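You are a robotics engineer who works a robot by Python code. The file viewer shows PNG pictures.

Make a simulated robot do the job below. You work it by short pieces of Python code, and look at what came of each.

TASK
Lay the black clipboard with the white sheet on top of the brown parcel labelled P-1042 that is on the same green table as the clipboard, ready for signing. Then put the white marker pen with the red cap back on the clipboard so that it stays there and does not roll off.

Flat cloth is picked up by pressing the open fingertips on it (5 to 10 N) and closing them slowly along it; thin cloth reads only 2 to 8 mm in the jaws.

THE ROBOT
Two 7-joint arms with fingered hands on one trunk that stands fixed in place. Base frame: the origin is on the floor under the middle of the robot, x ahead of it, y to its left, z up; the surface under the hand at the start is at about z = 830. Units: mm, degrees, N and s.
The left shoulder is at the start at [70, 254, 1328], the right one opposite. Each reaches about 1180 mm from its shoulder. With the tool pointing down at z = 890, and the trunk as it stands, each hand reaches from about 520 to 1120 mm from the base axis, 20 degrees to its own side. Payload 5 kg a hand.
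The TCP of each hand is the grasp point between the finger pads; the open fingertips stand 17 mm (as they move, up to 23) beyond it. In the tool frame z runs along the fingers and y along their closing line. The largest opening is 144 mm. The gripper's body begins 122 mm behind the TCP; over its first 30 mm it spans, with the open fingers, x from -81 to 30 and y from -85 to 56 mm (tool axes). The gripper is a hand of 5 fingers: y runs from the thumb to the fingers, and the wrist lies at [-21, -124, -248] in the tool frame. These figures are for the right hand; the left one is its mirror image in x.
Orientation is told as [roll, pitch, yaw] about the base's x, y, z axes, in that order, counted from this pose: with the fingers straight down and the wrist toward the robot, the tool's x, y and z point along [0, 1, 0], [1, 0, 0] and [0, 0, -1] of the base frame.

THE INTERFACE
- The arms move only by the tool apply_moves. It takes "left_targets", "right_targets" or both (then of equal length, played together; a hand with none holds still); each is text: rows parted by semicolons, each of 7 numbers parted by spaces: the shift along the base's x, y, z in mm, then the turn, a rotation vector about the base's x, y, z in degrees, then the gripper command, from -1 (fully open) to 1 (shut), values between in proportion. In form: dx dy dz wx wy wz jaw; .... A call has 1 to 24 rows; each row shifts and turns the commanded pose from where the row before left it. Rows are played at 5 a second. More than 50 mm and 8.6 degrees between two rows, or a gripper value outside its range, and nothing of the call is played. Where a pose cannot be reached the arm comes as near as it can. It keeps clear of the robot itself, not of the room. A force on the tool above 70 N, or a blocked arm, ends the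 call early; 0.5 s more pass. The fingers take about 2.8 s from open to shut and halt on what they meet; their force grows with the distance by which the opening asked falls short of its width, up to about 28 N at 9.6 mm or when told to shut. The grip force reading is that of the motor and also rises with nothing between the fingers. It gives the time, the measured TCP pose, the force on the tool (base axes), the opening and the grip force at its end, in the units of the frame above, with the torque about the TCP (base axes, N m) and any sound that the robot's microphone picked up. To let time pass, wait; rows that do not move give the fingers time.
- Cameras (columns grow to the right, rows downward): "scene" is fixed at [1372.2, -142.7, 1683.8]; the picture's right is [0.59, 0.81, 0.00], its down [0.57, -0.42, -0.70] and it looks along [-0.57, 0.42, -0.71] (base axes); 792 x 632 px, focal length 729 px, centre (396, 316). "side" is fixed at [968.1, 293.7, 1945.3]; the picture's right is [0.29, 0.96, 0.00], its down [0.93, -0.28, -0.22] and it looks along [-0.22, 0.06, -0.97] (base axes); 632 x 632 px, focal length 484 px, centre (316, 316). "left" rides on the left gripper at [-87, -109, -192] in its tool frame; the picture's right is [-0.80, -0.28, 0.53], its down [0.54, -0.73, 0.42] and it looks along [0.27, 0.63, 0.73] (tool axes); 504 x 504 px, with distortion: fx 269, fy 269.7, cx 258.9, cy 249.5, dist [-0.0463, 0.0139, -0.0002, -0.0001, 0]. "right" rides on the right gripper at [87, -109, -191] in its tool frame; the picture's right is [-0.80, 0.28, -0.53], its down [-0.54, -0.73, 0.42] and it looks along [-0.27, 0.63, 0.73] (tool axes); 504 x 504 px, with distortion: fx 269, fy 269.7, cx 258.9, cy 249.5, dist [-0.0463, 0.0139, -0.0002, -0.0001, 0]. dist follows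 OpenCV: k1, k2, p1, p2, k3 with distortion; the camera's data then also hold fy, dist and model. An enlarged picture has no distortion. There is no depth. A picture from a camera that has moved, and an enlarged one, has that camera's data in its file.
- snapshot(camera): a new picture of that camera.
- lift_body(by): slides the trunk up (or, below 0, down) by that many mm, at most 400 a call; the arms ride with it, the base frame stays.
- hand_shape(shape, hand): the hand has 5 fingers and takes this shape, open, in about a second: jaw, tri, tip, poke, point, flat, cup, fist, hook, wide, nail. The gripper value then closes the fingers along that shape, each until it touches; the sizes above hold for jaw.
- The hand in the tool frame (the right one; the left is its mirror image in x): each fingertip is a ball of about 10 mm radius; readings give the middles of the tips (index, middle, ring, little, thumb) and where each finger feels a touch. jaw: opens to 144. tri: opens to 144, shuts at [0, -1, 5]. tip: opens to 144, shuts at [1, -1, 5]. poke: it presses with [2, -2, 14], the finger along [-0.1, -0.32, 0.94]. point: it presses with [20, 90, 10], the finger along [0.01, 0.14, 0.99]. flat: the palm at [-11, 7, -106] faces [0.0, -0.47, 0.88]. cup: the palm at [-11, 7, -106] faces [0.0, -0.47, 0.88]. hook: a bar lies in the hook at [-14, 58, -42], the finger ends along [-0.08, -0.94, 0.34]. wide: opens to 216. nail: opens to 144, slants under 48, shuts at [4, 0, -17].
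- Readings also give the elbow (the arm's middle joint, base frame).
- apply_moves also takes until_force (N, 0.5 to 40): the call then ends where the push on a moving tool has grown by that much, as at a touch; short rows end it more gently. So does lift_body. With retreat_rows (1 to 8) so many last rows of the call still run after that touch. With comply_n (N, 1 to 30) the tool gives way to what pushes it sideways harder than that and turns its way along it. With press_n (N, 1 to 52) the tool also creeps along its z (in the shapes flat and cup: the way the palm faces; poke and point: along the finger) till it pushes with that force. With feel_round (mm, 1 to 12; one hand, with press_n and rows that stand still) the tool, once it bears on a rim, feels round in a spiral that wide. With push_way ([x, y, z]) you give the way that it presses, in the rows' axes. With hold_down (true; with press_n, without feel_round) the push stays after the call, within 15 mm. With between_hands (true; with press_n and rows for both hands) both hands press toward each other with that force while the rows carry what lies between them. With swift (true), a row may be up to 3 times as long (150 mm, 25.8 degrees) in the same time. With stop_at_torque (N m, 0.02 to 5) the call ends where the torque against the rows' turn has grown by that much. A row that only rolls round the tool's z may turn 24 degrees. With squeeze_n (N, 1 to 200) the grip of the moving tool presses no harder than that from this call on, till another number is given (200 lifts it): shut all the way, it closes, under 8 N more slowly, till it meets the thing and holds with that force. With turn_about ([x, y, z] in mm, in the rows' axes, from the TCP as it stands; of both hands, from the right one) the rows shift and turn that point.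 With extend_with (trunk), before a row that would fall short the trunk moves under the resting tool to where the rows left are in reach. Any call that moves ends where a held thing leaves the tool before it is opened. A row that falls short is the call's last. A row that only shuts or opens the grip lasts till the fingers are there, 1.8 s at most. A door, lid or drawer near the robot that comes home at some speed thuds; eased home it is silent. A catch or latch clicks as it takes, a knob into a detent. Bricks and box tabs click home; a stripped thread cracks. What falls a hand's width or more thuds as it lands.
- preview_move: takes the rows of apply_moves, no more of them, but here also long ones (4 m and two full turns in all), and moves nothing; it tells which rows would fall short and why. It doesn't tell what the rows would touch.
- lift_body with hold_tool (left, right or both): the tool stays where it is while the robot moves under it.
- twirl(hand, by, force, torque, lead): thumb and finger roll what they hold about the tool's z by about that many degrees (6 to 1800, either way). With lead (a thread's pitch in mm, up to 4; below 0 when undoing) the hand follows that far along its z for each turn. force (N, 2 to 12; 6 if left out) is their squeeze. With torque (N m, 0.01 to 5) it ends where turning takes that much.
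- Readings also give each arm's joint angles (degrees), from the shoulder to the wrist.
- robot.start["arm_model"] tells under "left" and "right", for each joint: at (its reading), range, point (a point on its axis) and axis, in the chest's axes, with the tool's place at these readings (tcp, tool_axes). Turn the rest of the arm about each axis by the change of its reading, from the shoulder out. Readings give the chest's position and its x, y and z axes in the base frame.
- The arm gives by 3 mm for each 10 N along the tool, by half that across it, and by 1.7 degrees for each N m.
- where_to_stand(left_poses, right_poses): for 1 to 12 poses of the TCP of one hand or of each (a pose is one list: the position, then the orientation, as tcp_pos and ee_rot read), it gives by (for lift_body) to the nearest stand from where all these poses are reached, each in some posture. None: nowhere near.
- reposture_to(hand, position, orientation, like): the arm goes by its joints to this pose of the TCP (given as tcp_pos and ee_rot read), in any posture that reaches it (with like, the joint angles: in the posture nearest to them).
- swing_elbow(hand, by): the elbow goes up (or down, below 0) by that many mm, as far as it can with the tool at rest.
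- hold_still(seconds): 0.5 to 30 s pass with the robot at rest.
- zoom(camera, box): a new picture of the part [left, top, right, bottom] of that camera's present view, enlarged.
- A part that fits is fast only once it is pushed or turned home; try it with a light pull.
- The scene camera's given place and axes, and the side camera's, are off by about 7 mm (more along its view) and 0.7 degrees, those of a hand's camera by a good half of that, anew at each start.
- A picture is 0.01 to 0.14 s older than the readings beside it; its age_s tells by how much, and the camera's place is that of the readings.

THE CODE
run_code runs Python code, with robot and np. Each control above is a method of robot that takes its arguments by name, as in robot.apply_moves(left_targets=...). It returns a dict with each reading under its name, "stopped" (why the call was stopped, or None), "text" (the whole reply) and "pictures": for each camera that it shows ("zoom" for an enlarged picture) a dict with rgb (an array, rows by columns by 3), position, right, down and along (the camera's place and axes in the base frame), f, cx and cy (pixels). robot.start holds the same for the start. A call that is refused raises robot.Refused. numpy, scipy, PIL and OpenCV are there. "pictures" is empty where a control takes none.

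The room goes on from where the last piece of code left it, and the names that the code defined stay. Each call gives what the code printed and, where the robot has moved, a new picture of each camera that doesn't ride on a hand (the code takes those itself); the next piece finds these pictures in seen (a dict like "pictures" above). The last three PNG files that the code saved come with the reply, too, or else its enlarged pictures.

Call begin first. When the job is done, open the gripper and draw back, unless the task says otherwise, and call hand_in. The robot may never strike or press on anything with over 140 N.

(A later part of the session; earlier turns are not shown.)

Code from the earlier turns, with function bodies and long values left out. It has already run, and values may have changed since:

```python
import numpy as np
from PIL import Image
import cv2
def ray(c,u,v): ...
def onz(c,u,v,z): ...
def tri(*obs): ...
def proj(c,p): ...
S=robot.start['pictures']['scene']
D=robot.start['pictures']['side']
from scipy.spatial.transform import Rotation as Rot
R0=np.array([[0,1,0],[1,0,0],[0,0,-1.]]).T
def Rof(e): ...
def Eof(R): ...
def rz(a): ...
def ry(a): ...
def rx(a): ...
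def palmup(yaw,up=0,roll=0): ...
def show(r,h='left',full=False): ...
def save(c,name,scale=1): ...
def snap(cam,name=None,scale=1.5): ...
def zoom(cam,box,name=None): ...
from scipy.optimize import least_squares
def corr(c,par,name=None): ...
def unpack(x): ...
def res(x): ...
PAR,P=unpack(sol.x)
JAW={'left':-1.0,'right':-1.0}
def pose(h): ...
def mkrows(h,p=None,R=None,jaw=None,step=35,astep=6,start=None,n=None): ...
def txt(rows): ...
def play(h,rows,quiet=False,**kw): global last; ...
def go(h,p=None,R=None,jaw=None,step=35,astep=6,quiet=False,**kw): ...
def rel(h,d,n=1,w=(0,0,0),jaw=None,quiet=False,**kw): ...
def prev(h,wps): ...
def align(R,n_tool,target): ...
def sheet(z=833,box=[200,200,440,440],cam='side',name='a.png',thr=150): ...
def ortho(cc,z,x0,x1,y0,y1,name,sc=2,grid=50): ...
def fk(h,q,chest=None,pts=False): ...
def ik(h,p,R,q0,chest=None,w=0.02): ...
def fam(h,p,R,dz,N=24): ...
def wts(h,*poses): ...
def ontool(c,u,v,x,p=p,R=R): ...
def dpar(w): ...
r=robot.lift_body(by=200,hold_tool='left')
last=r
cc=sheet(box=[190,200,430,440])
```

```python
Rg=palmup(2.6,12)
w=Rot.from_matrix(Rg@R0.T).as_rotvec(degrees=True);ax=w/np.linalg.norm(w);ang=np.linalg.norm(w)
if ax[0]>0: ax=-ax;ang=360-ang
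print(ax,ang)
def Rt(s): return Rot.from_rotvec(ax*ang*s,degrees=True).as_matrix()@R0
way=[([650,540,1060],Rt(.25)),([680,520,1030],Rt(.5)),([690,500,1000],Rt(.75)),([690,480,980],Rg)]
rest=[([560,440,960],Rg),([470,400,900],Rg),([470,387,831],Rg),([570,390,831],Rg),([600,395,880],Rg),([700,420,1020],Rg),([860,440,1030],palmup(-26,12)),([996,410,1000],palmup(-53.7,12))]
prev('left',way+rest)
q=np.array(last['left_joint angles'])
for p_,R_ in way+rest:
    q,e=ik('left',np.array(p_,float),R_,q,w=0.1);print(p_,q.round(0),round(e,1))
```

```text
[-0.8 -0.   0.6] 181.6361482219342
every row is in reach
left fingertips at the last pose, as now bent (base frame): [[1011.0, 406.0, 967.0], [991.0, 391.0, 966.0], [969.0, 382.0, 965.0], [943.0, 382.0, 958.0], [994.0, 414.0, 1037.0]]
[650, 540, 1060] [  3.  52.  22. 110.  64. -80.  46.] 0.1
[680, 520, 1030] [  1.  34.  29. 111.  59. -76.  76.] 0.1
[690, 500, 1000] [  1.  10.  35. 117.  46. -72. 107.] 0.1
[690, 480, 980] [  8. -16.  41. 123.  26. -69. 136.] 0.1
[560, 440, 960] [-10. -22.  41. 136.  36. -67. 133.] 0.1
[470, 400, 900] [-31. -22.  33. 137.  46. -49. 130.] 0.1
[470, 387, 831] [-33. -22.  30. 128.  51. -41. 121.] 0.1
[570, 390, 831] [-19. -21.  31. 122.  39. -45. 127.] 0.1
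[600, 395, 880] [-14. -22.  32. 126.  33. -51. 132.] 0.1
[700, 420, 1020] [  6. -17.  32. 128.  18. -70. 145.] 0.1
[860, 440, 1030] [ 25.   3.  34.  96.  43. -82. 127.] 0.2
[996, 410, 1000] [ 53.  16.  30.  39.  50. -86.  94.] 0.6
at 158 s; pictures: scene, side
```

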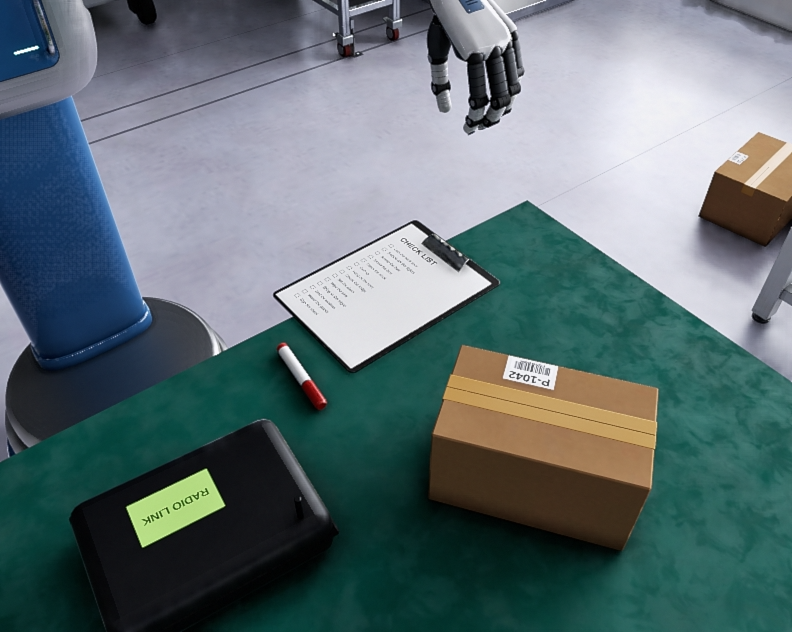

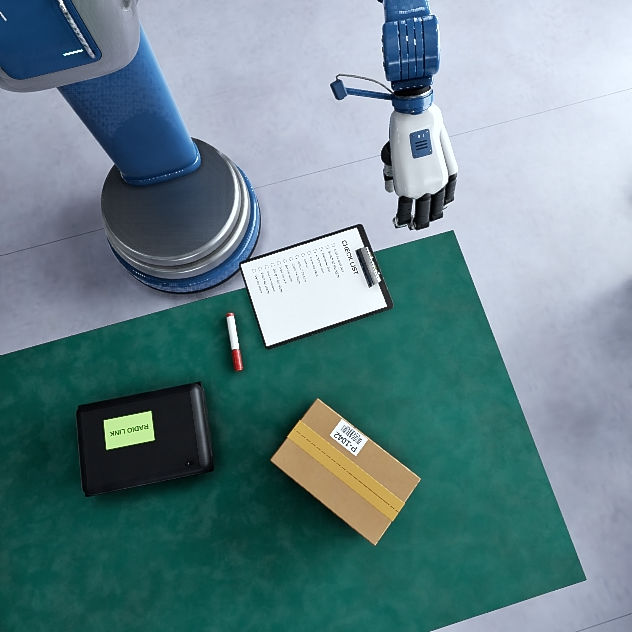

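```python
way=[([650,540,1080],Rt(.25)),([680,520,1060],Rt(.5)),([690,500,1040],Rt(.75)),([690,480,1020],Rg)]
for p_,R_ in way:
    r=go('left',p_,R_,jaw=0.4)
    if r['stopped']:break
print(Eof(Rg))
prev('left',[([560,440,960],Rg),([490,400,930],Rg),([490,387,831],Rg),([570,390,831],Rg),([575,392,945],Rg),([700,420,1030],Rg),([860,440,1040],palmup(-26,12)),([996,410,1020],palmup(-53.7,12)),([996,410,975],palmup(-53.7,12))])
```

```text
160.4 stopped: None
  tcp_pos [649.7, 540.0, 1080.4]; ee_rot [-34.3, 7.6, 27.1]; contact_force [-0.2, -0.4, -0.4]; ft_torque [-0.01, 0.05, -0.01]; opening 45.2; finger_force 0.1; joint angles [2.8, 53.6, 23.4, 111.6, 66.0, -81.2, 47.5]; elbow [113.6, 639.9, 1064.0]
  | left joints allow a turn about the tool's z of: [200.0, -140.0]
163.2 stopped: None
  tcp_pos [680.6, 521.2, 1059.9]; ee_rot [-63.7, 28.4, 47.0]; contact_force [0.1, 0.7, 0.3]; ft_torque [0.02, 0.0, -0.01]; opening 45.2; finger_force 0.1; joint angles [1.2, 36.7, 29.7, 112.7, 60.6, -77.1, 79.2]; elbow [107.6, 547.6, 964.0]
  | left joints allow a turn about the tool's z of: [220.0, -110.0]
165.4 stopped: None
  tcp_pos [689.8, 499.6, 1040.1]; ee_rot [-94.1, 56.4, 55.5]; contact_force [-0.1, -1.5, -0.1]; ft_torque [-0.01, -0.01, -0.01]; opening 45.2; finger_force 0.0; joint angles [0.6, 15.0, 33.8, 120.4, 46.6, -73.4, 114.1]; elbow [103.0, 392.9, 882.8]
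  | left joints allow a turn about the tool's z of: [360.0, -80.0]
168.0 stopped: None
  tcp_pos [690.6, 480.3, 1019.2]; ee_rot [-178.9, 77.8, 3.6]; contact_force [0.1, -0.2, 0.5]; ft_torque [0.0, 0.03, 0.0]; opening 45.2; finger_force 0.1; joint angles [-1.4, 1.2, 28.0, 126.9, 26.4, -65.1, 158.4]; elbow [88.8, 281.3, 863.9]
  | left joints allow a turn about the tool's z of: [70.0, -60.0]
[180.   78.    2.6]
every row is in reach
left fingertips at the last pose, as now bent (base frame): [[1010.0, 405.0, 946.0], [989.0, 391.0, 945.0], [968.0, 381.0, 944.0], [941.0, 381.0, 938.0], [994.0, 412.0, 1009.0]]
at 168 s; pictures: scene, side
```

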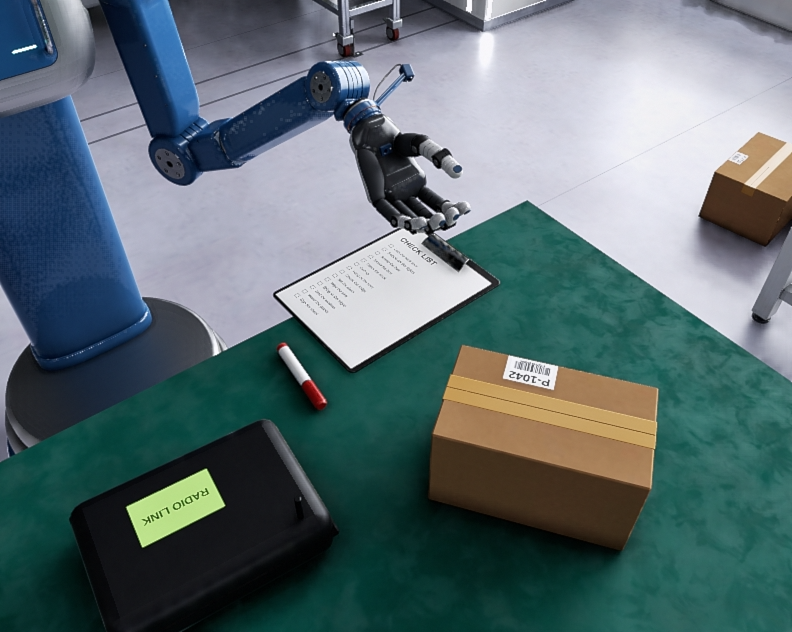

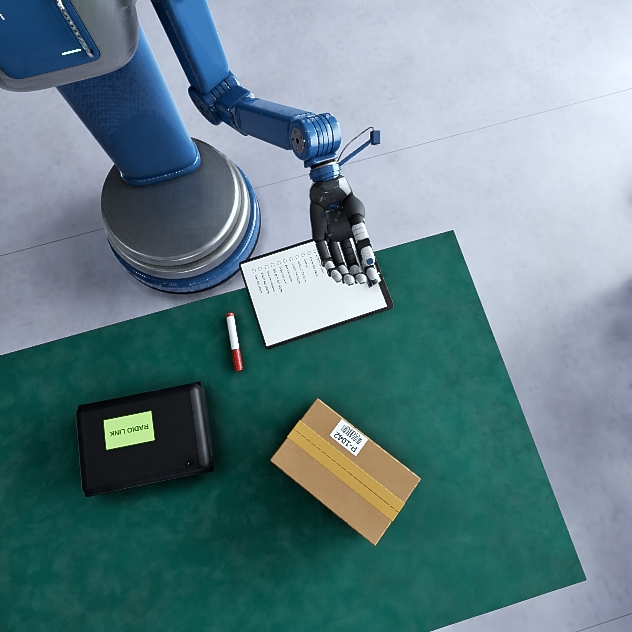

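```python
for p_ in ([570,440,985],[482,400,950],[482,386,831]):
    r=go('left',p_,Rg,step=20)
    if r['stopped']:break
L4=corr(snap('left'),PAR,'left')
Ta=corr(zoom('scene',[230,140,530,380],'a.png'),PAR,'scene')
```

```text
169.9 stopped: None
  tcp_pos [569.2, 439.7, 985.5]; ee_rot [-178.7, 78.1, 3.9]; contact_force [0.4, 0.5, 0.7]; ft_torque [0.0, -0.02, 0.03]; opening 45.2; finger_force 0.1; joint angles [-21.2, -1.1, 26.4, 138.1, 29.2, -55.9, 160.6]; elbow [-69.7, 258.6, 884.2]
  | left joints allow a turn about the tool's z of: [20.0, -50.0]
171.5 stopped: None
  tcp_pos [481.9, 399.0, 950.1]; ee_rot [178.6, 78.1, 1.3]; contact_force [0.6, -0.1, 0.5]; ft_torque [-0.01, 0.03, 0.02]; opening 45.3; finger_force 0.1; joint angles [-39.1, -1.6, 20.9, 142.3, 28.5, -41.0, 163.0]; elbow [-200.4, 253.0, 947.2]
  | left joints allow a turn about the tool's z of: [10.0, -130.0]
173.1 stopped: None
  tcp_pos [481.2, 387.1, 830.0]; ee_rot [-179.3, 78.1, 2.9]; contact_force [-0.5, -0.5, 0.2]; ft_torque [0.0, 0.01, -0.01]; opening 45.3; finger_force 0.1; joint angles [-40.4, -0.4, 14.9, 127.2, 30.9, -24.4, 156.0]; elbow [-207.8, 258.3, 951.0]
  | left joints allow a turn about the tool's z of: [10.0, -30.0]
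at 173 s; pictures: scene, side, left.png, a.png
```

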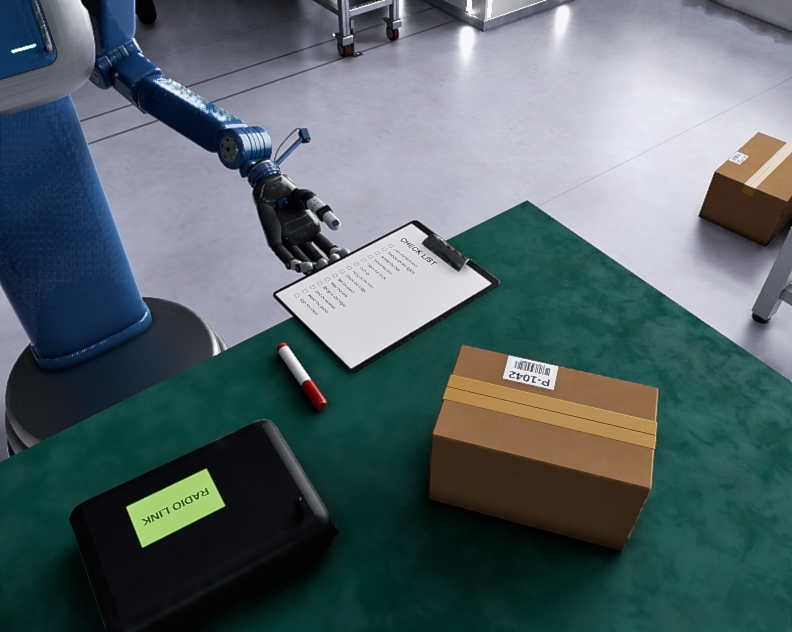

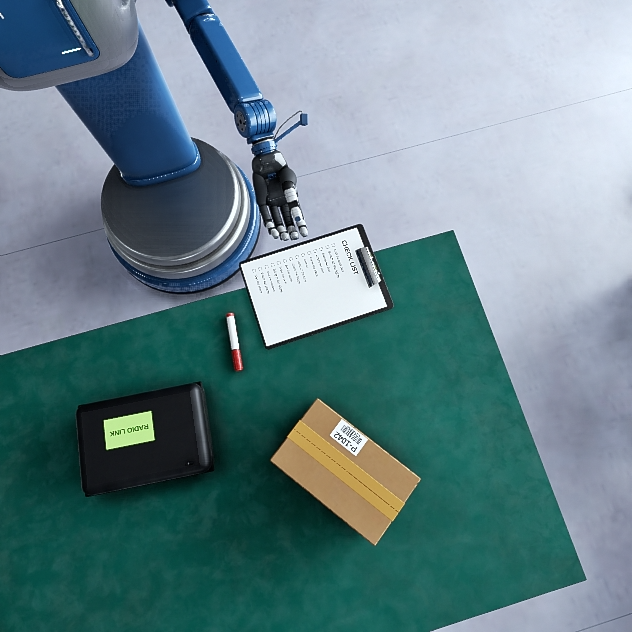

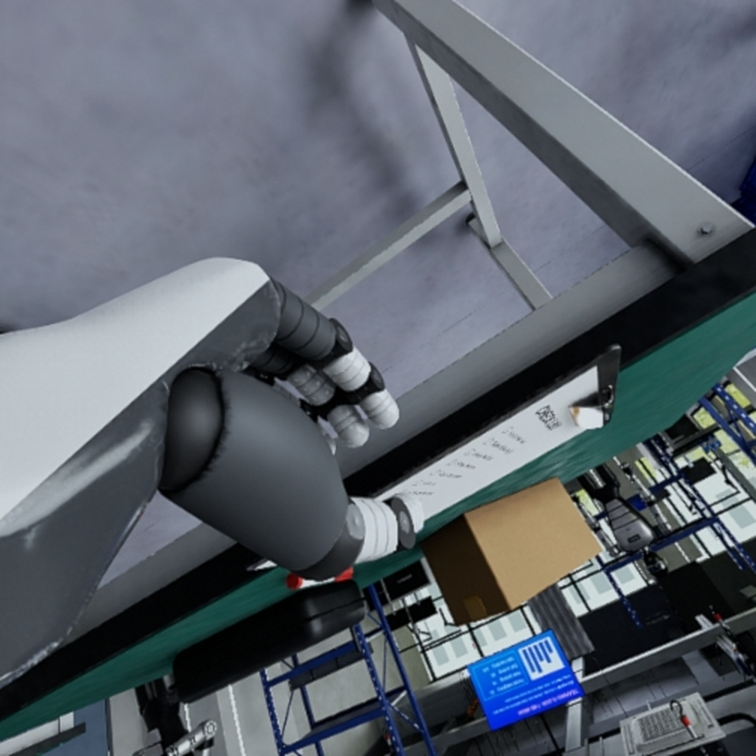

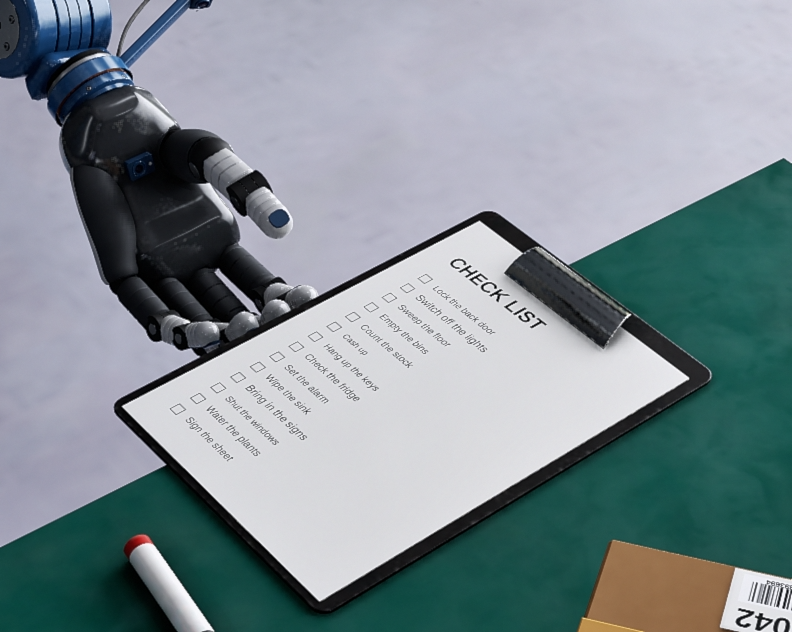

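```python
def overlay(c,name,h='left',extra=[]):
    p,R=pose(h);im=np.asarray(c['rgb']).astype('uint8').copy()
    for t in list(last[h+'_fingertips']):
        w=p+R@np.array(t);u,v=proj(c,w);rad=10*c['f']/((w-c['position'])@c['along'])
        cv2.circle(im,(int(round(u)),int(round(v))),int(rad),(255,0,0),1)
    for w in extra:
        u,v=proj(c,w);cv2.circle(im,(int(round(u)),int(round(v))),3,(255,255,0),-1)
    Image.fromarray(im).save(name)
Za=corr(zoom('side',[235,180,345,290]),PAR,'side');overlay(Za,'b.png')
r=go('left',[566,389,831],Rg,step=8,until_force=3)
Ta=corr(zoom('scene',[230,140,530,380]),PAR,'scene');overlay(Ta,'a.png')
L4=corr(zoom('left',[170,190,370,390]),PAR,'left');overlay(L4,'c.png',extra=[[602,y,830] for y in range(300,480,20)])
```

```text
177.2 stopped: None
  tcp_pos [566.8, 387.8, 833.0]; ee_rot [179.8, 77.9, 2.6]; contact_force [0.4, 0.2, 0.1]; ft_torque [0.0, -0.03, -0.02]; opening 45.3; finger_force 0.1; joint angles [-28.6, -1.1, 14.7, 122.6, 24.4, -31.0, 160.0]; elbow [-121.2, 253.8, 907.0]
  | left joints allow a turn about the tool's z of: [10.0, -140.0]
at 177 s; pictures: scene, side, b.png, a.png, c.png
```

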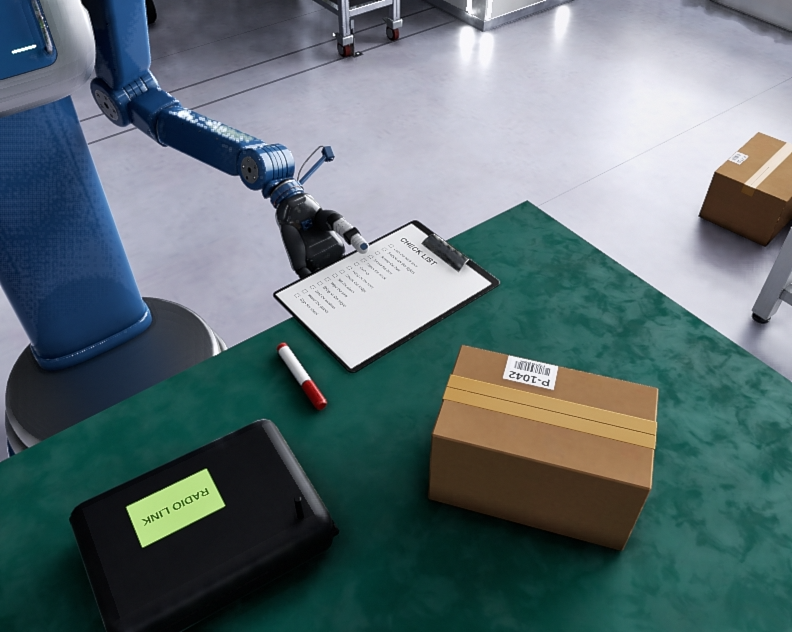

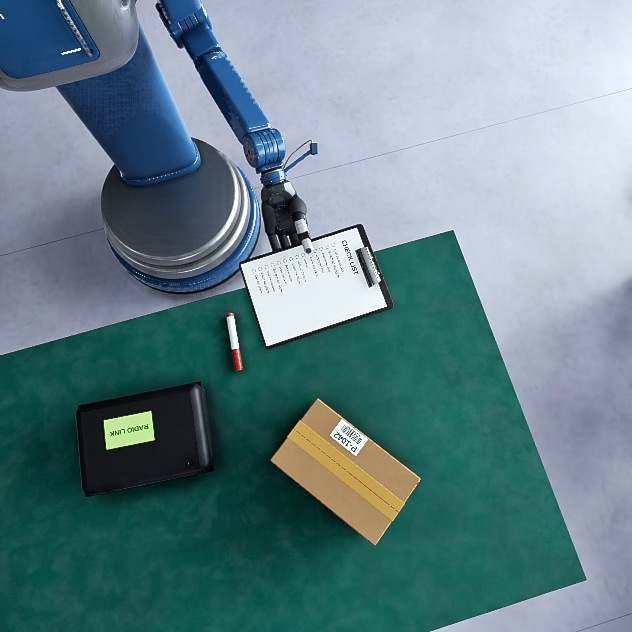

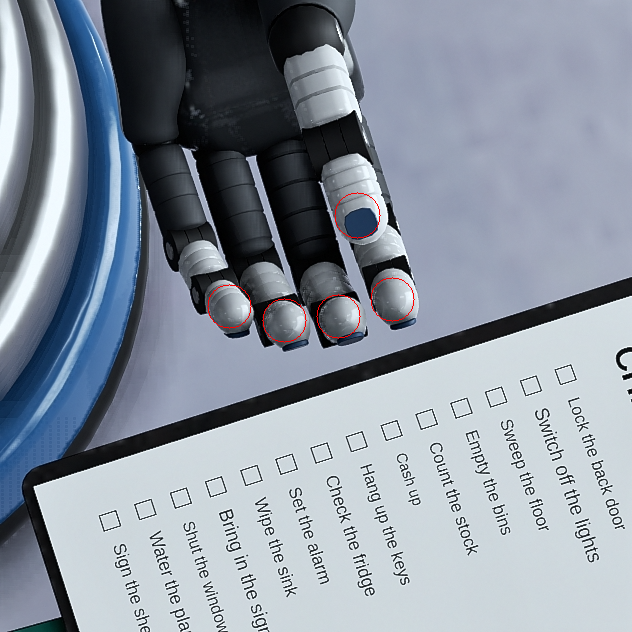

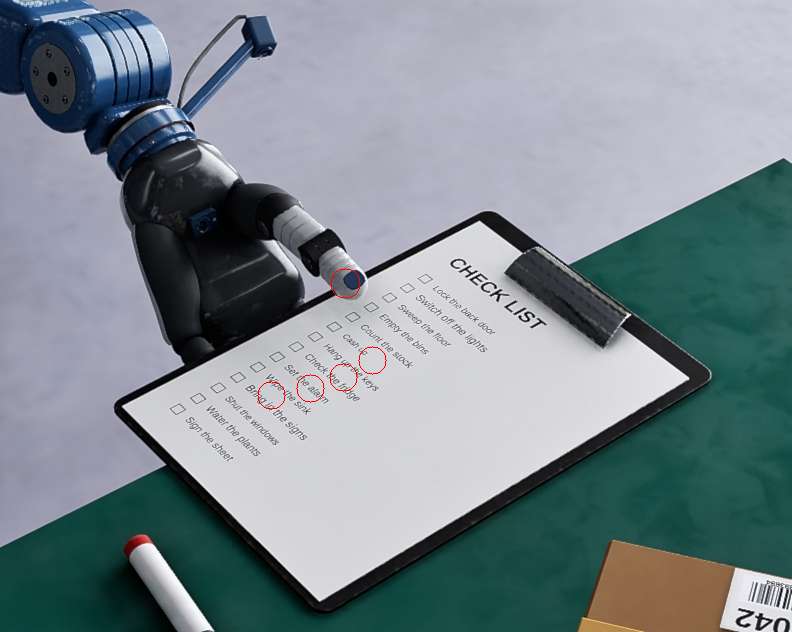

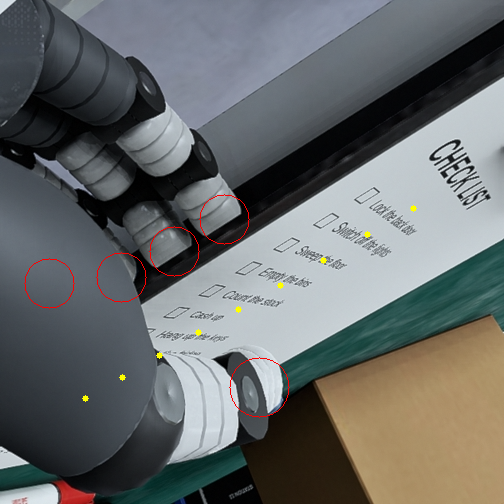

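```python
r=rel('left',[3,0,-2],n=3,jaw=0.75,squeeze_n=200)
F0=robot.hold_still(seconds=1);last=F0;show(F0)
r=rel('left',[0,0,0],n=2,jaw=0.88)
r=rel('left',[0,0,0],n=5,jaw=1)
print(r['left_fingertips'])
Ta=corr(zoom('scene',[230,140,530,380]),PAR,'scene');overlay(Ta,'a.png')
L4=corr(zoom('left',[170,190,370,390]),PAR,'left');overlay(L4,'c.png')
```

```text
178.3 stopped: None
  tcp_pos [569.7, 389.0, 830.3]; ee_rot [179.9, 77.9, 2.8]; contact_force [-1.1, 0.0, 0.0]; ft_torque [-0.01, 0.03, 0.02]; opening 19.3; finger_force 0.1; joint angles [-28.3, -1.0, 14.7, 122.1, 24.5, -30.7, 159.8]; elbow [-122.3, 255.5, 906.6]
  | left joints allow a turn about the tool's z of: [10.0, -140.0]
179.3 stopped: None
  tcp_pos [570.0, 389.3, 830.4]; ee_rot [179.9, 77.9, 2.8]; contact_force [0.0, 0.0, 0.5]; ft_torque [0.03, 0.03, 0.03]; opening 19.0; finger_force 0.0; joint angles [-28.3, -1.0, 14.7, 122.1, 24.5, -30.7, 159.8]; elbow [-122.3, 255.5, 906.6]
180.8 stopped: None
  tcp_pos [569.4, 389.2, 830.6]; ee_rot [-180.0, 77.7, 2.8]; contact_force [-2.0, 0.2, 2.6]; ft_torque [0.01, 0.0, 0.01]; opening 9.0; finger_force 5.6; joint angles [-28.2, -1.1, 14.7, 122.1, 24.4, -30.8, 159.8]; elbow [-122.3, 255.5, 906.6]
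  | left_touch: [[-9.1, 2.2, 5.8], -, -, -, [-0.3, -3.2, 1.0]]
  | left joints allow a turn about the tool's z of: [10.0, -140.0]
182.2 stopped: None
  tcp_pos [569.3, 388.4, 830.0]; ee_rot [-179.0, 78.0, 3.9]; contact_force [-1.3, 0.0, 0.4]; ft_torque [0.13, 0.07, 0.04]; opening 5.2; finger_force 27.7; joint angles [-28.2, -1.3, 14.7, 122.1, 24.0, -30.9, 159.8]; elbow [-122.0, 252.8, 901.1]
  | left_touch: [[-7.5, 3.5, 4.3], [14.6, 2.2, 6.2], [39.8, 3.0, 0.9], -, [0.2, -0.6, 1.3]]
  | left joints allow a turn about the tool's z of: [10.0, -140.0]
[[-7.7, 10.7, 4.6], [14.6, 11.1, 4.6], [39.5, 10.5, -0.3], [61.2, 12.2, -17.0], [-1.4, -9.5, 3.7]]
at 182 s; pictures: scene, side, a.png, c.png
```

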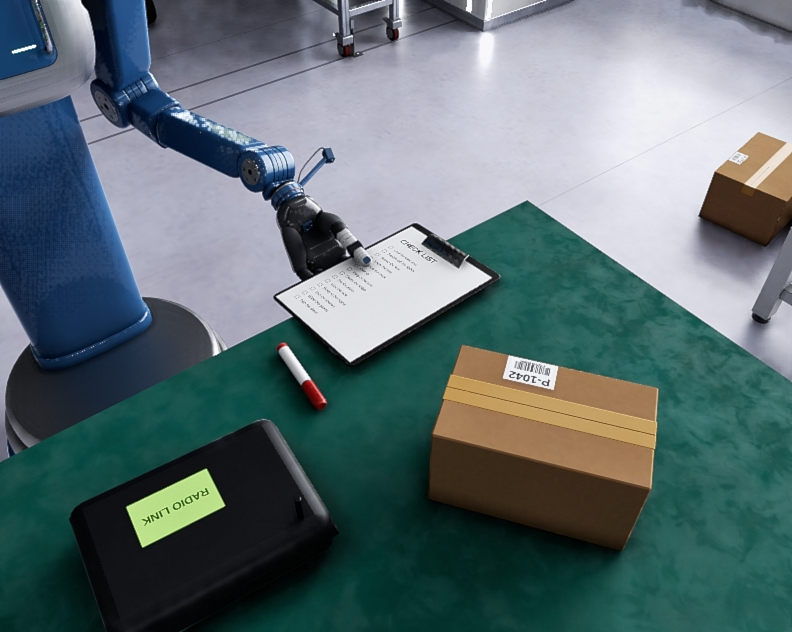

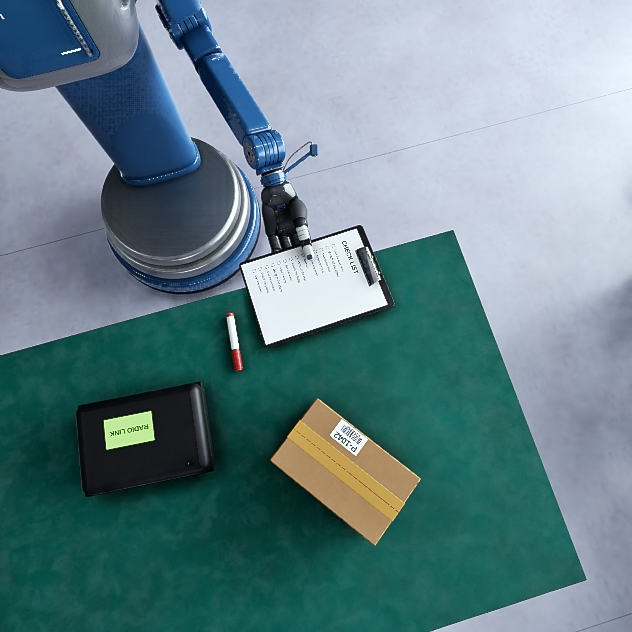

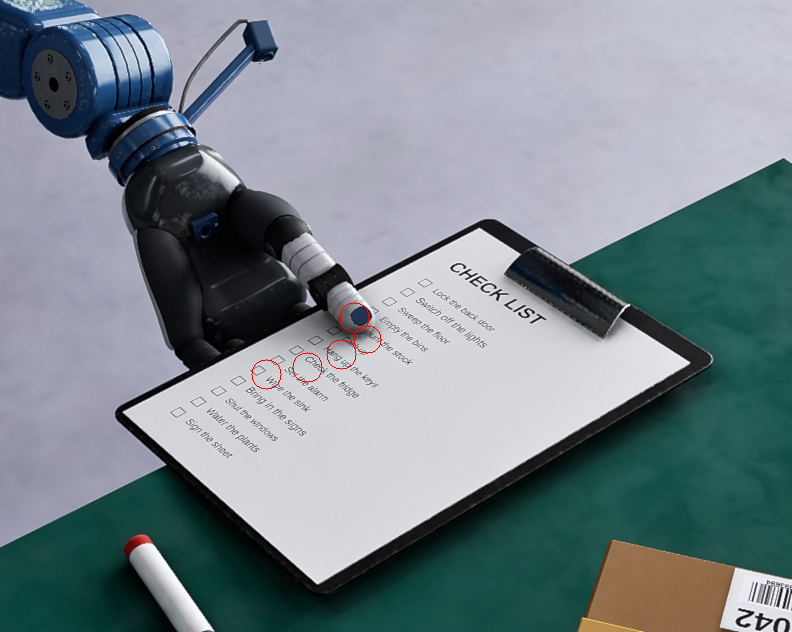

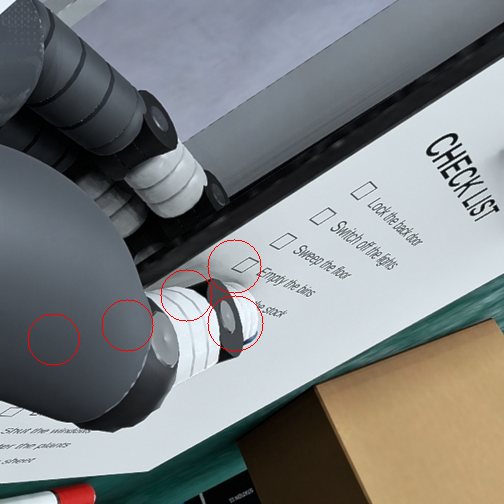

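```python
from scipy.ndimage import map_coordinates,gaussian_filter
SW,SL=210.6/2,298.7/2
def projv(c,Pts):
    q=Pts-c['position'];z=q@c['along']
    return np.stack([c['cx']+c['f']*(q@c['right'])/z,c['cy']+c['f']*(q@c['down'])/z],-1)
def boardcams(center):
    out=[]
    for cam,c0,half,W,H in (('side',D,235,632,632),('scene',S,225,792,632)):
        cc=corr(c0,PAR,cam);u,v=proj(cc,center);hw=half*cc['f']/((center-cc['position'])@cc['along'])
        l=int(np.clip(u-hw,0,W-2*hw));t=int(np.clip(v-hw*H/W,0,H-2*hw*H/W))
        out.append(corr(zoom(cam,[l,t,l+int(2*hw),t+int(2*hw*H/W)]),PAR,cam))
    return out
def fitboard(c0,Rb,cams=None,save_=True):
    c0=np.array(c0,float);cams=cams or boardcams(c0)
    E=[];Nn=[]
    for s in np.linspace(-.95,.95,26):
        for sg in(-1,1):
            E.append([sg*SW,s*SL,0]);Nn.append([sg,0,0])
            if sg<0 or abs(s)>.6:E.append([s*SW,sg*SL,0]);Nn.append([0,sg,0])
    E=np.array(E);Nn=np.array(Nn,float)
    G=[gaussian_filter(np.asarray(c['rgb']).astype(float).min(2),0.8) for c in cams]
    for rad in(30,16,8,4):
        ob=[]
        for c,g in zip(cams,G):
            a=projv(c,c0+E@Rb.T);tn=np.cross([0,0,1],Nn)
            t=projv(c,c0+(E+tn)@Rb.T)-a;t/=np.linalg.norm(t,axis=1)[:,None];n=np.stack([t[:,1],-t[:,0]],1)
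            n*=np.sign(((projv(c,c0+(E+Nn)@Rb.T)-a)*n).sum(1))[:,None]
            ss=np.arange(-rad-3,rad+3.01,.25);Pq=a[:,None]+ss[None,:,None]*n[:,None]
            pr=map_coordinates(g,[Pq[...,1]-.5,Pq[...,0]-.5],order=1,mode='nearest')
            d=pr[:,:-12]-pr[:,12:];k=d.argmax(1);ok=d.max(1)>80
            ob.append((c,ok,(a+ss[k+6][:,None]*n)[ok],n[ok]))
        def f(x):
            R_=Rot.from_rotvec(x[3:],degrees=True).as_matrix()@Rb
            return np.concatenate([((projv(c,c0+x[:3]+E[ok]@R_.T)-m)*n).sum(1) for c,ok,m,n in ob])
        s=least_squares(f,np.zeros(6),loss='cauchy',f_scale=max(1,rad/6))
        c0=c0+s.x[:3];Rb=Rot.from_rotvec(s.x[3:],degrees=True).as_matrix()@Rb
    yaw=np.degrees(np.arctan2(Rb[1,0],Rb[0,0]))
    print('sheet centre',c0,'yaw %.1f far-edge-up %.1f clip-end-up %.1f'%(yaw,np.degrees(np.arcsin(Rb[2,0])),np.degrees(np.arcsin(Rb[2,1]))),'med res %.2f n %d'%(np.median(abs(s.fun)),len(s.fun)))
    if save_:
        for c,nm in zip(cams,('b.png','a.png')):
            im=np.asarray(c['rgb']).astype('uint8').copy()
            cs=projv(c,c0+np.array([[-SW,-SL,0],[SW,-SL,0],[SW,SL,0],[-SW,SL,0]])@Rb.T)
            for u,v in cs: cv2.circle(im,(int(u),int(v)),3,(255,0,0),1)
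            Image.fromarray(im).save(nm)
    return c0,Rb
Bc,BR=fitboard([645,379,838],rz(2.6)@ry(-3))
def inhand():
    p,R=pose('left');return R.T@(Bc-p),R.T@BR
def predict():
    p,R=pose('left');return p+R@HB[0],R@HB[1]
HB=inhand();print(HB[0])
r=rel('left',[0,0,12],n=6)
r=robot.hold_still(seconds=2);last=r;show(r)
Bc,BR=fitboard(*predict());HB=inhand();print(HB[0])
```

```text
sheet centre [644.5 379.7 837.1] yaw 2.6 far-edge-up 5.0 clip-end-up -0.2 med res 0.23 n 171
[12.5  8.5 74.5]
183.7 stopped: None
  tcp_pos [570.4, 387.2, 840.7]; ee_rot [-179.9, 78.2, 2.9]; contact_force [-0.2, -0.7, -1.9]; ft_torque [-0.02, 0.13, 0.01]; opening 4.8; finger_force 28.2; joint angles [-28.0, -1.7, 15.1, 123.8, 23.8, -32.9, 160.0]; elbow [-119.2, 248.2, 902.1]
  | left_touch: [[-8.0, 3.7, 6.5], [15.0, 2.8, 5.8], [38.7, 0.1, 0.9], -, [0.0, -1.3, 0.9]]
  | left joints allow a turn about the tool's z of: [10.0, -140.0]
185.7 stopped: None
  tcp_pos [570.4, 387.3, 840.4]; ee_rot [179.8, 78.2, 2.7]; contact_force [-0.2, 0.9, -2.8]; ft_torque [0.0, 0.15, 0.0]; opening 4.8; finger_force 27.9; joint angles [-28.0, -1.7, 15.1, 123.7, 23.9, -32.9, 160.1]; elbow [-119.2, 248.2, 902.1]
  | left_touch: [[-9.4, 3.5, 6.0], [15.1, 3.2, 5.8], [39.4, 1.5, 2.4], -, [-1.3, -2.1, 1.0]]
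sheet centre [646.1 379.1 842.4] yaw 2.3 far-edge-up -0.9 clip-end-up -2.6 med res 0.24 n 170
[12.  13.4 74. ]
at 186 s; pictures: scene, side, b.png, a.png
```

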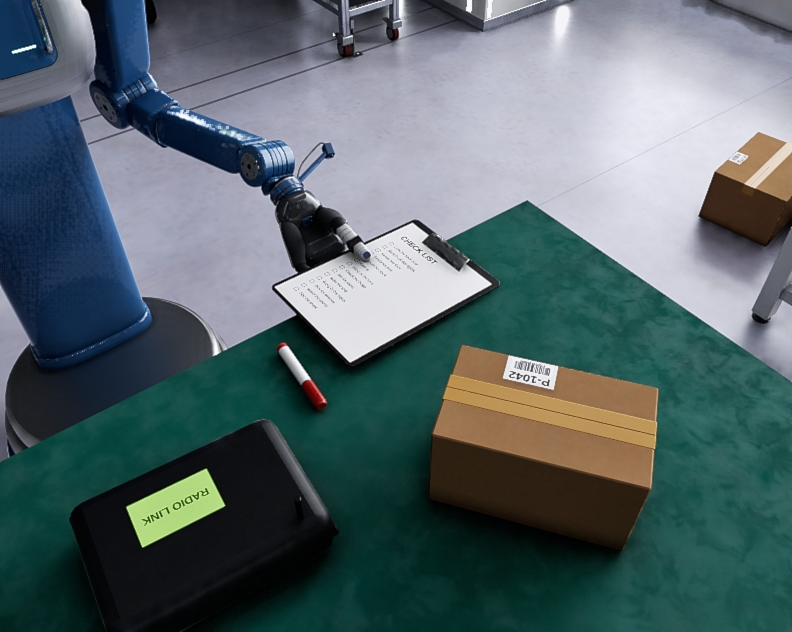

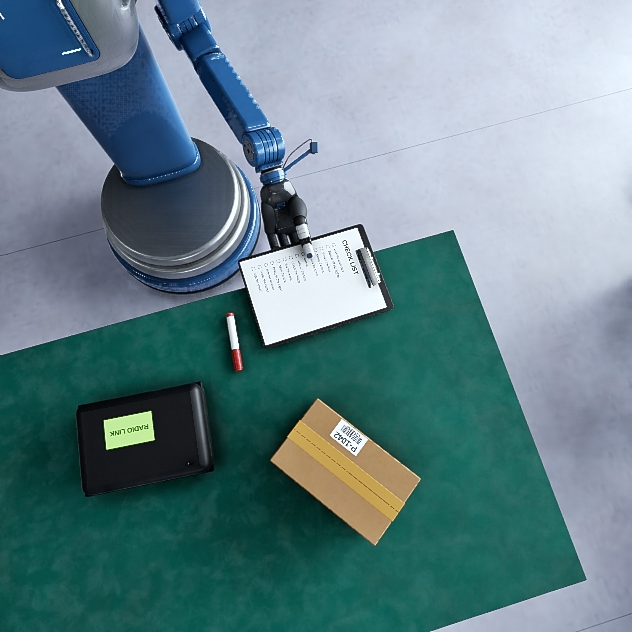

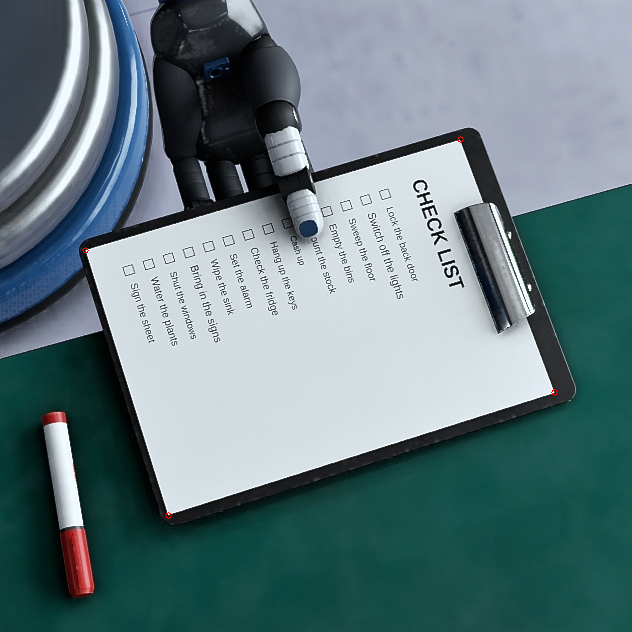

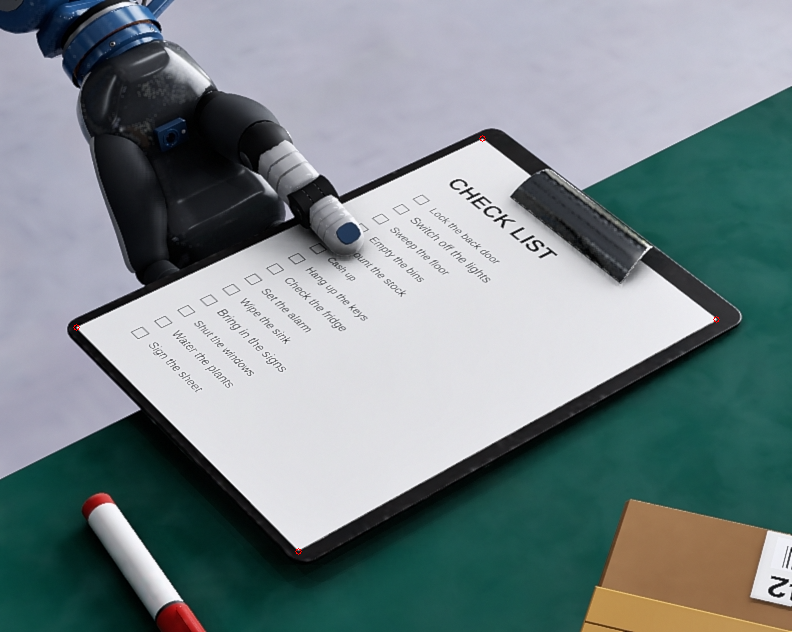

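```python
r=rel('left',[0,0,20],n=8)
Bc,BR=fitboard(*predict(),save_=False);HB=inhand();print(HB[0])
r=robot.hold_still(seconds=4);last=r;show(r)
Bc,BR=fitboard(*predict());HB=inhand();print(HB[0])
```

```text
187.7 stopped: None
  tcp_pos [569.0, 387.9, 860.5]; ee_rot [179.7, 78.2, 2.5]; contact_force [-0.1, 0.6, -2.4]; ft_torque [-0.03, 0.19, -0.01]; opening 5.0; finger_force 28.1; joint angles [-27.9, -1.9, 15.7, 126.3, 23.3, -35.6, 160.9]; elbow [-118.1, 247.5, 901.2]
  | left_touch: [[-10.2, 4.1, 5.9], [15.0, 3.6, 6.1], [38.5, 0.3, 2.9], -, [-0.9, -1.9, 0.9]]
  | left joints allow a turn about the tool's z of: [10.0, -140.0]
sheet centre [645.1 380.7 861.5] yaw 2.7 far-edge-up -1.8 clip-end-up -2.5 med res 0.23 n 169
[10.9 14.5 74.3]
191.7 stopped: None
  tcp_pos [569.0, 387.9, 860.6]; ee_rot [179.8, 78.2, 2.6]; contact_force [0.5, 0.1, -2.6]; ft_torque [-0.01, 0.19, 0.02]; opening 4.7; finger_force 28.3; joint angles [-27.9, -1.9, 15.7, 126.3, 23.3, -35.5, 160.9]; elbow [-118.1, 247.5, 901.2]
  | left_touch: [[-9.4, 4.2, 6.3], [15.3, 2.9, 6.0], [38.8, 0.8, 2.1], -, [-0.6, -2.0, 0.6]]
sheet centre [645.2 380.4 861.4] yaw 2.7 far-edge-up -2.0 clip-end-up -2.3 med res 0.22 n 170
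[11.2 14.7 74.3]
at 192 s; pictures: scene, side, b.png, a.png
```

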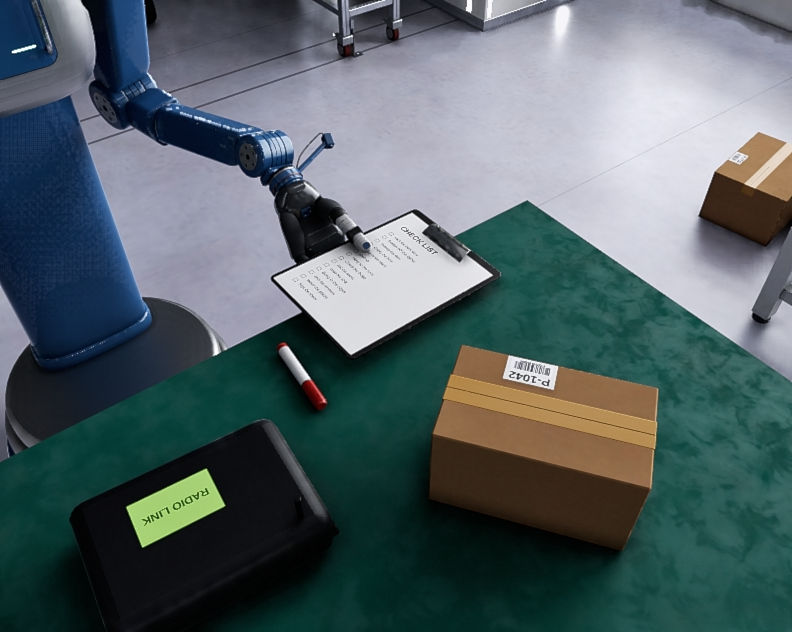

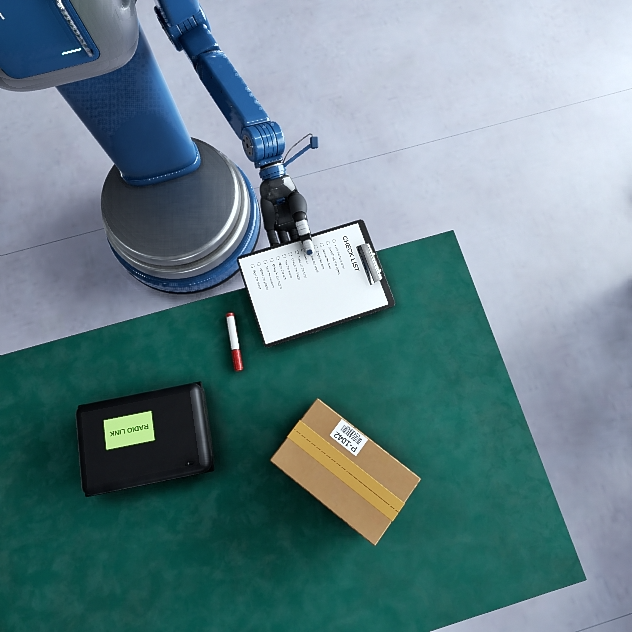

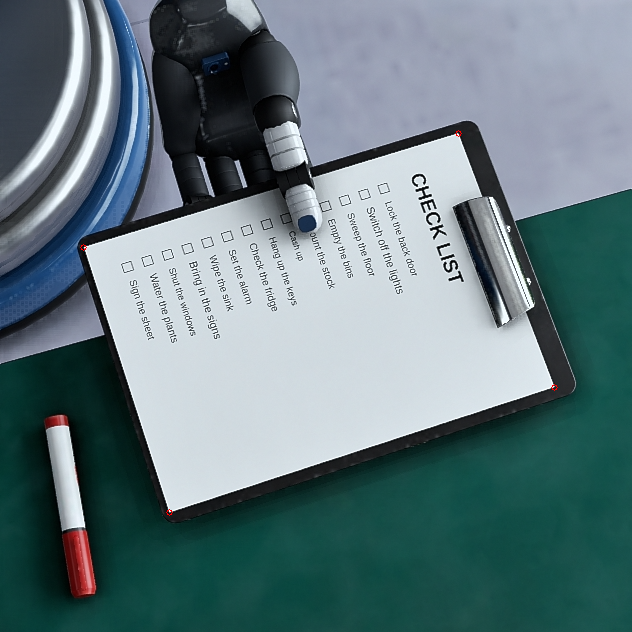

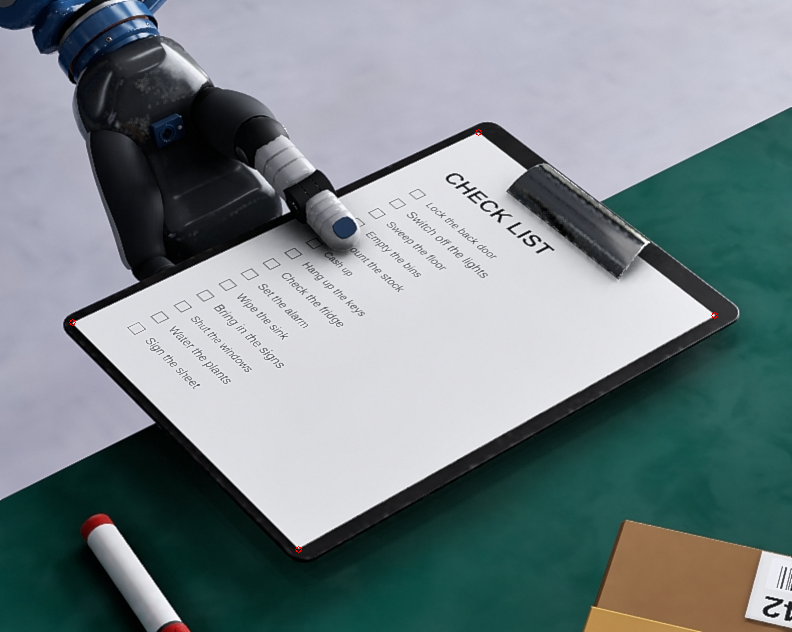

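```python
def smooth(h,p=None,R=None,step=12,astep=2.0,**kw):
    p0,Rc=pose(h)
    dp=np.zeros(3) if p is None else np.array(p,float)-p0
    w=np.zeros(3) if R is None else Rot.from_matrix(R@Rc.T).as_rotvec(degrees=True)
    n=int(np.clip(max(np.linalg.norm(dp)/step,np.linalg.norm(w)/astep)+3,4,24))
    k=np.minimum(np.minimum(np.arange(1,n+1),np.arange(n,0,-1)),4).astype(float);k/=k.sum()
    return play(h,[list(dp*a)+list(w*a)+[JAW[h]] for a in k],**kw)
def toolfor(yaw,up=0): return rz(yaw)@ry(-up)@HB[1].T
prev('left',[([578,392,945],toolfor(2.6)),([700,420,1030],toolfor(0)),([860,440,1040],toolfor(-26)),([985,418,1020],toolfor(-53.7)),([992,408,972],toolfor(-53.7))])
r=smooth('left',[578,392,945],toolfor(2.6),step=8)
Bc,BR=fitboard(*predict(),save_=False);HB=inhand();print(HB[0])
if not r['stopped']:
    r=smooth('left',[700,420,1035],toolfor(0),step=10)
    Bc,BR=fitboard(*predict());HB=inhand();print(HB[0])
```

```text
every row is in reach
left fingertips at the last pose, as now bent (base frame): [[1005.0, 408.0, 965.0], [985.0, 393.0, 964.0], [964.0, 384.0, 963.0], [937.0, 384.0, 956.0], [994.0, 408.0, 984.0]]
194.8 stopped: None
  tcp_pos [578.7, 391.2, 944.8]; ee_rot [-171.2, 75.8, 11.3]; contact_force [0.4, -0.3, -2.5]; ft_torque [-0.02, 0.17, 0.0]; opening 4.7; finger_force 27.7; joint angles [-25.5, -0.8, 16.7, 134.5, 19.6, -43.5, 164.7]; elbow [-102.9, 258.4, 897.0]
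  | left_touch: [[-9.1, 4.4, 6.7], [15.9, 3.1, 7.2], [39.5, 1.1, 3.3], -, [0.5, -1.7, 0.9]]
  | left joints allow a turn about the tool's z of: [10.0, -140.0]
sheet centre [653.9 383.8 947.5] yaw 2.8 far-edge-up -0.3 clip-end-up 0.1 med res 0.24 n 169
[10.9 15.2 73.3]
198.8 stopped: None
  tcp_pos [700.4, 421.6, 1034.5]; ee_rot [-171.4, 75.6, 8.6]; contact_force [-0.4, 0.8, -2.2]; ft_torque [-0.03, 0.17, 0.01]; opening 4.2; finger_force 27.8; joint angles [-4.7, 7.0, 17.5, 129.4, 20.5, -59.8, 168.7]; elbow [67.8, 320.8, 866.7]
  | left_touch: [[-9.3, 2.5, 5.8], [15.8, 3.4, 7.1], [38.4, 1.3, 2.7], -, [0.5, -2.2, 0.8]]
  | left joints allow a turn about the tool's z of: [80.0, -50.0]
sheet centre [ 776.   411.1 1037.3] yaw 1.2 far-edge-up -0.6 clip-end-up 1.1 med res 0.37 n 171
[10.7 15.4 74. ]
at 199 s; pictures: scene, side, b.png, a.png
```

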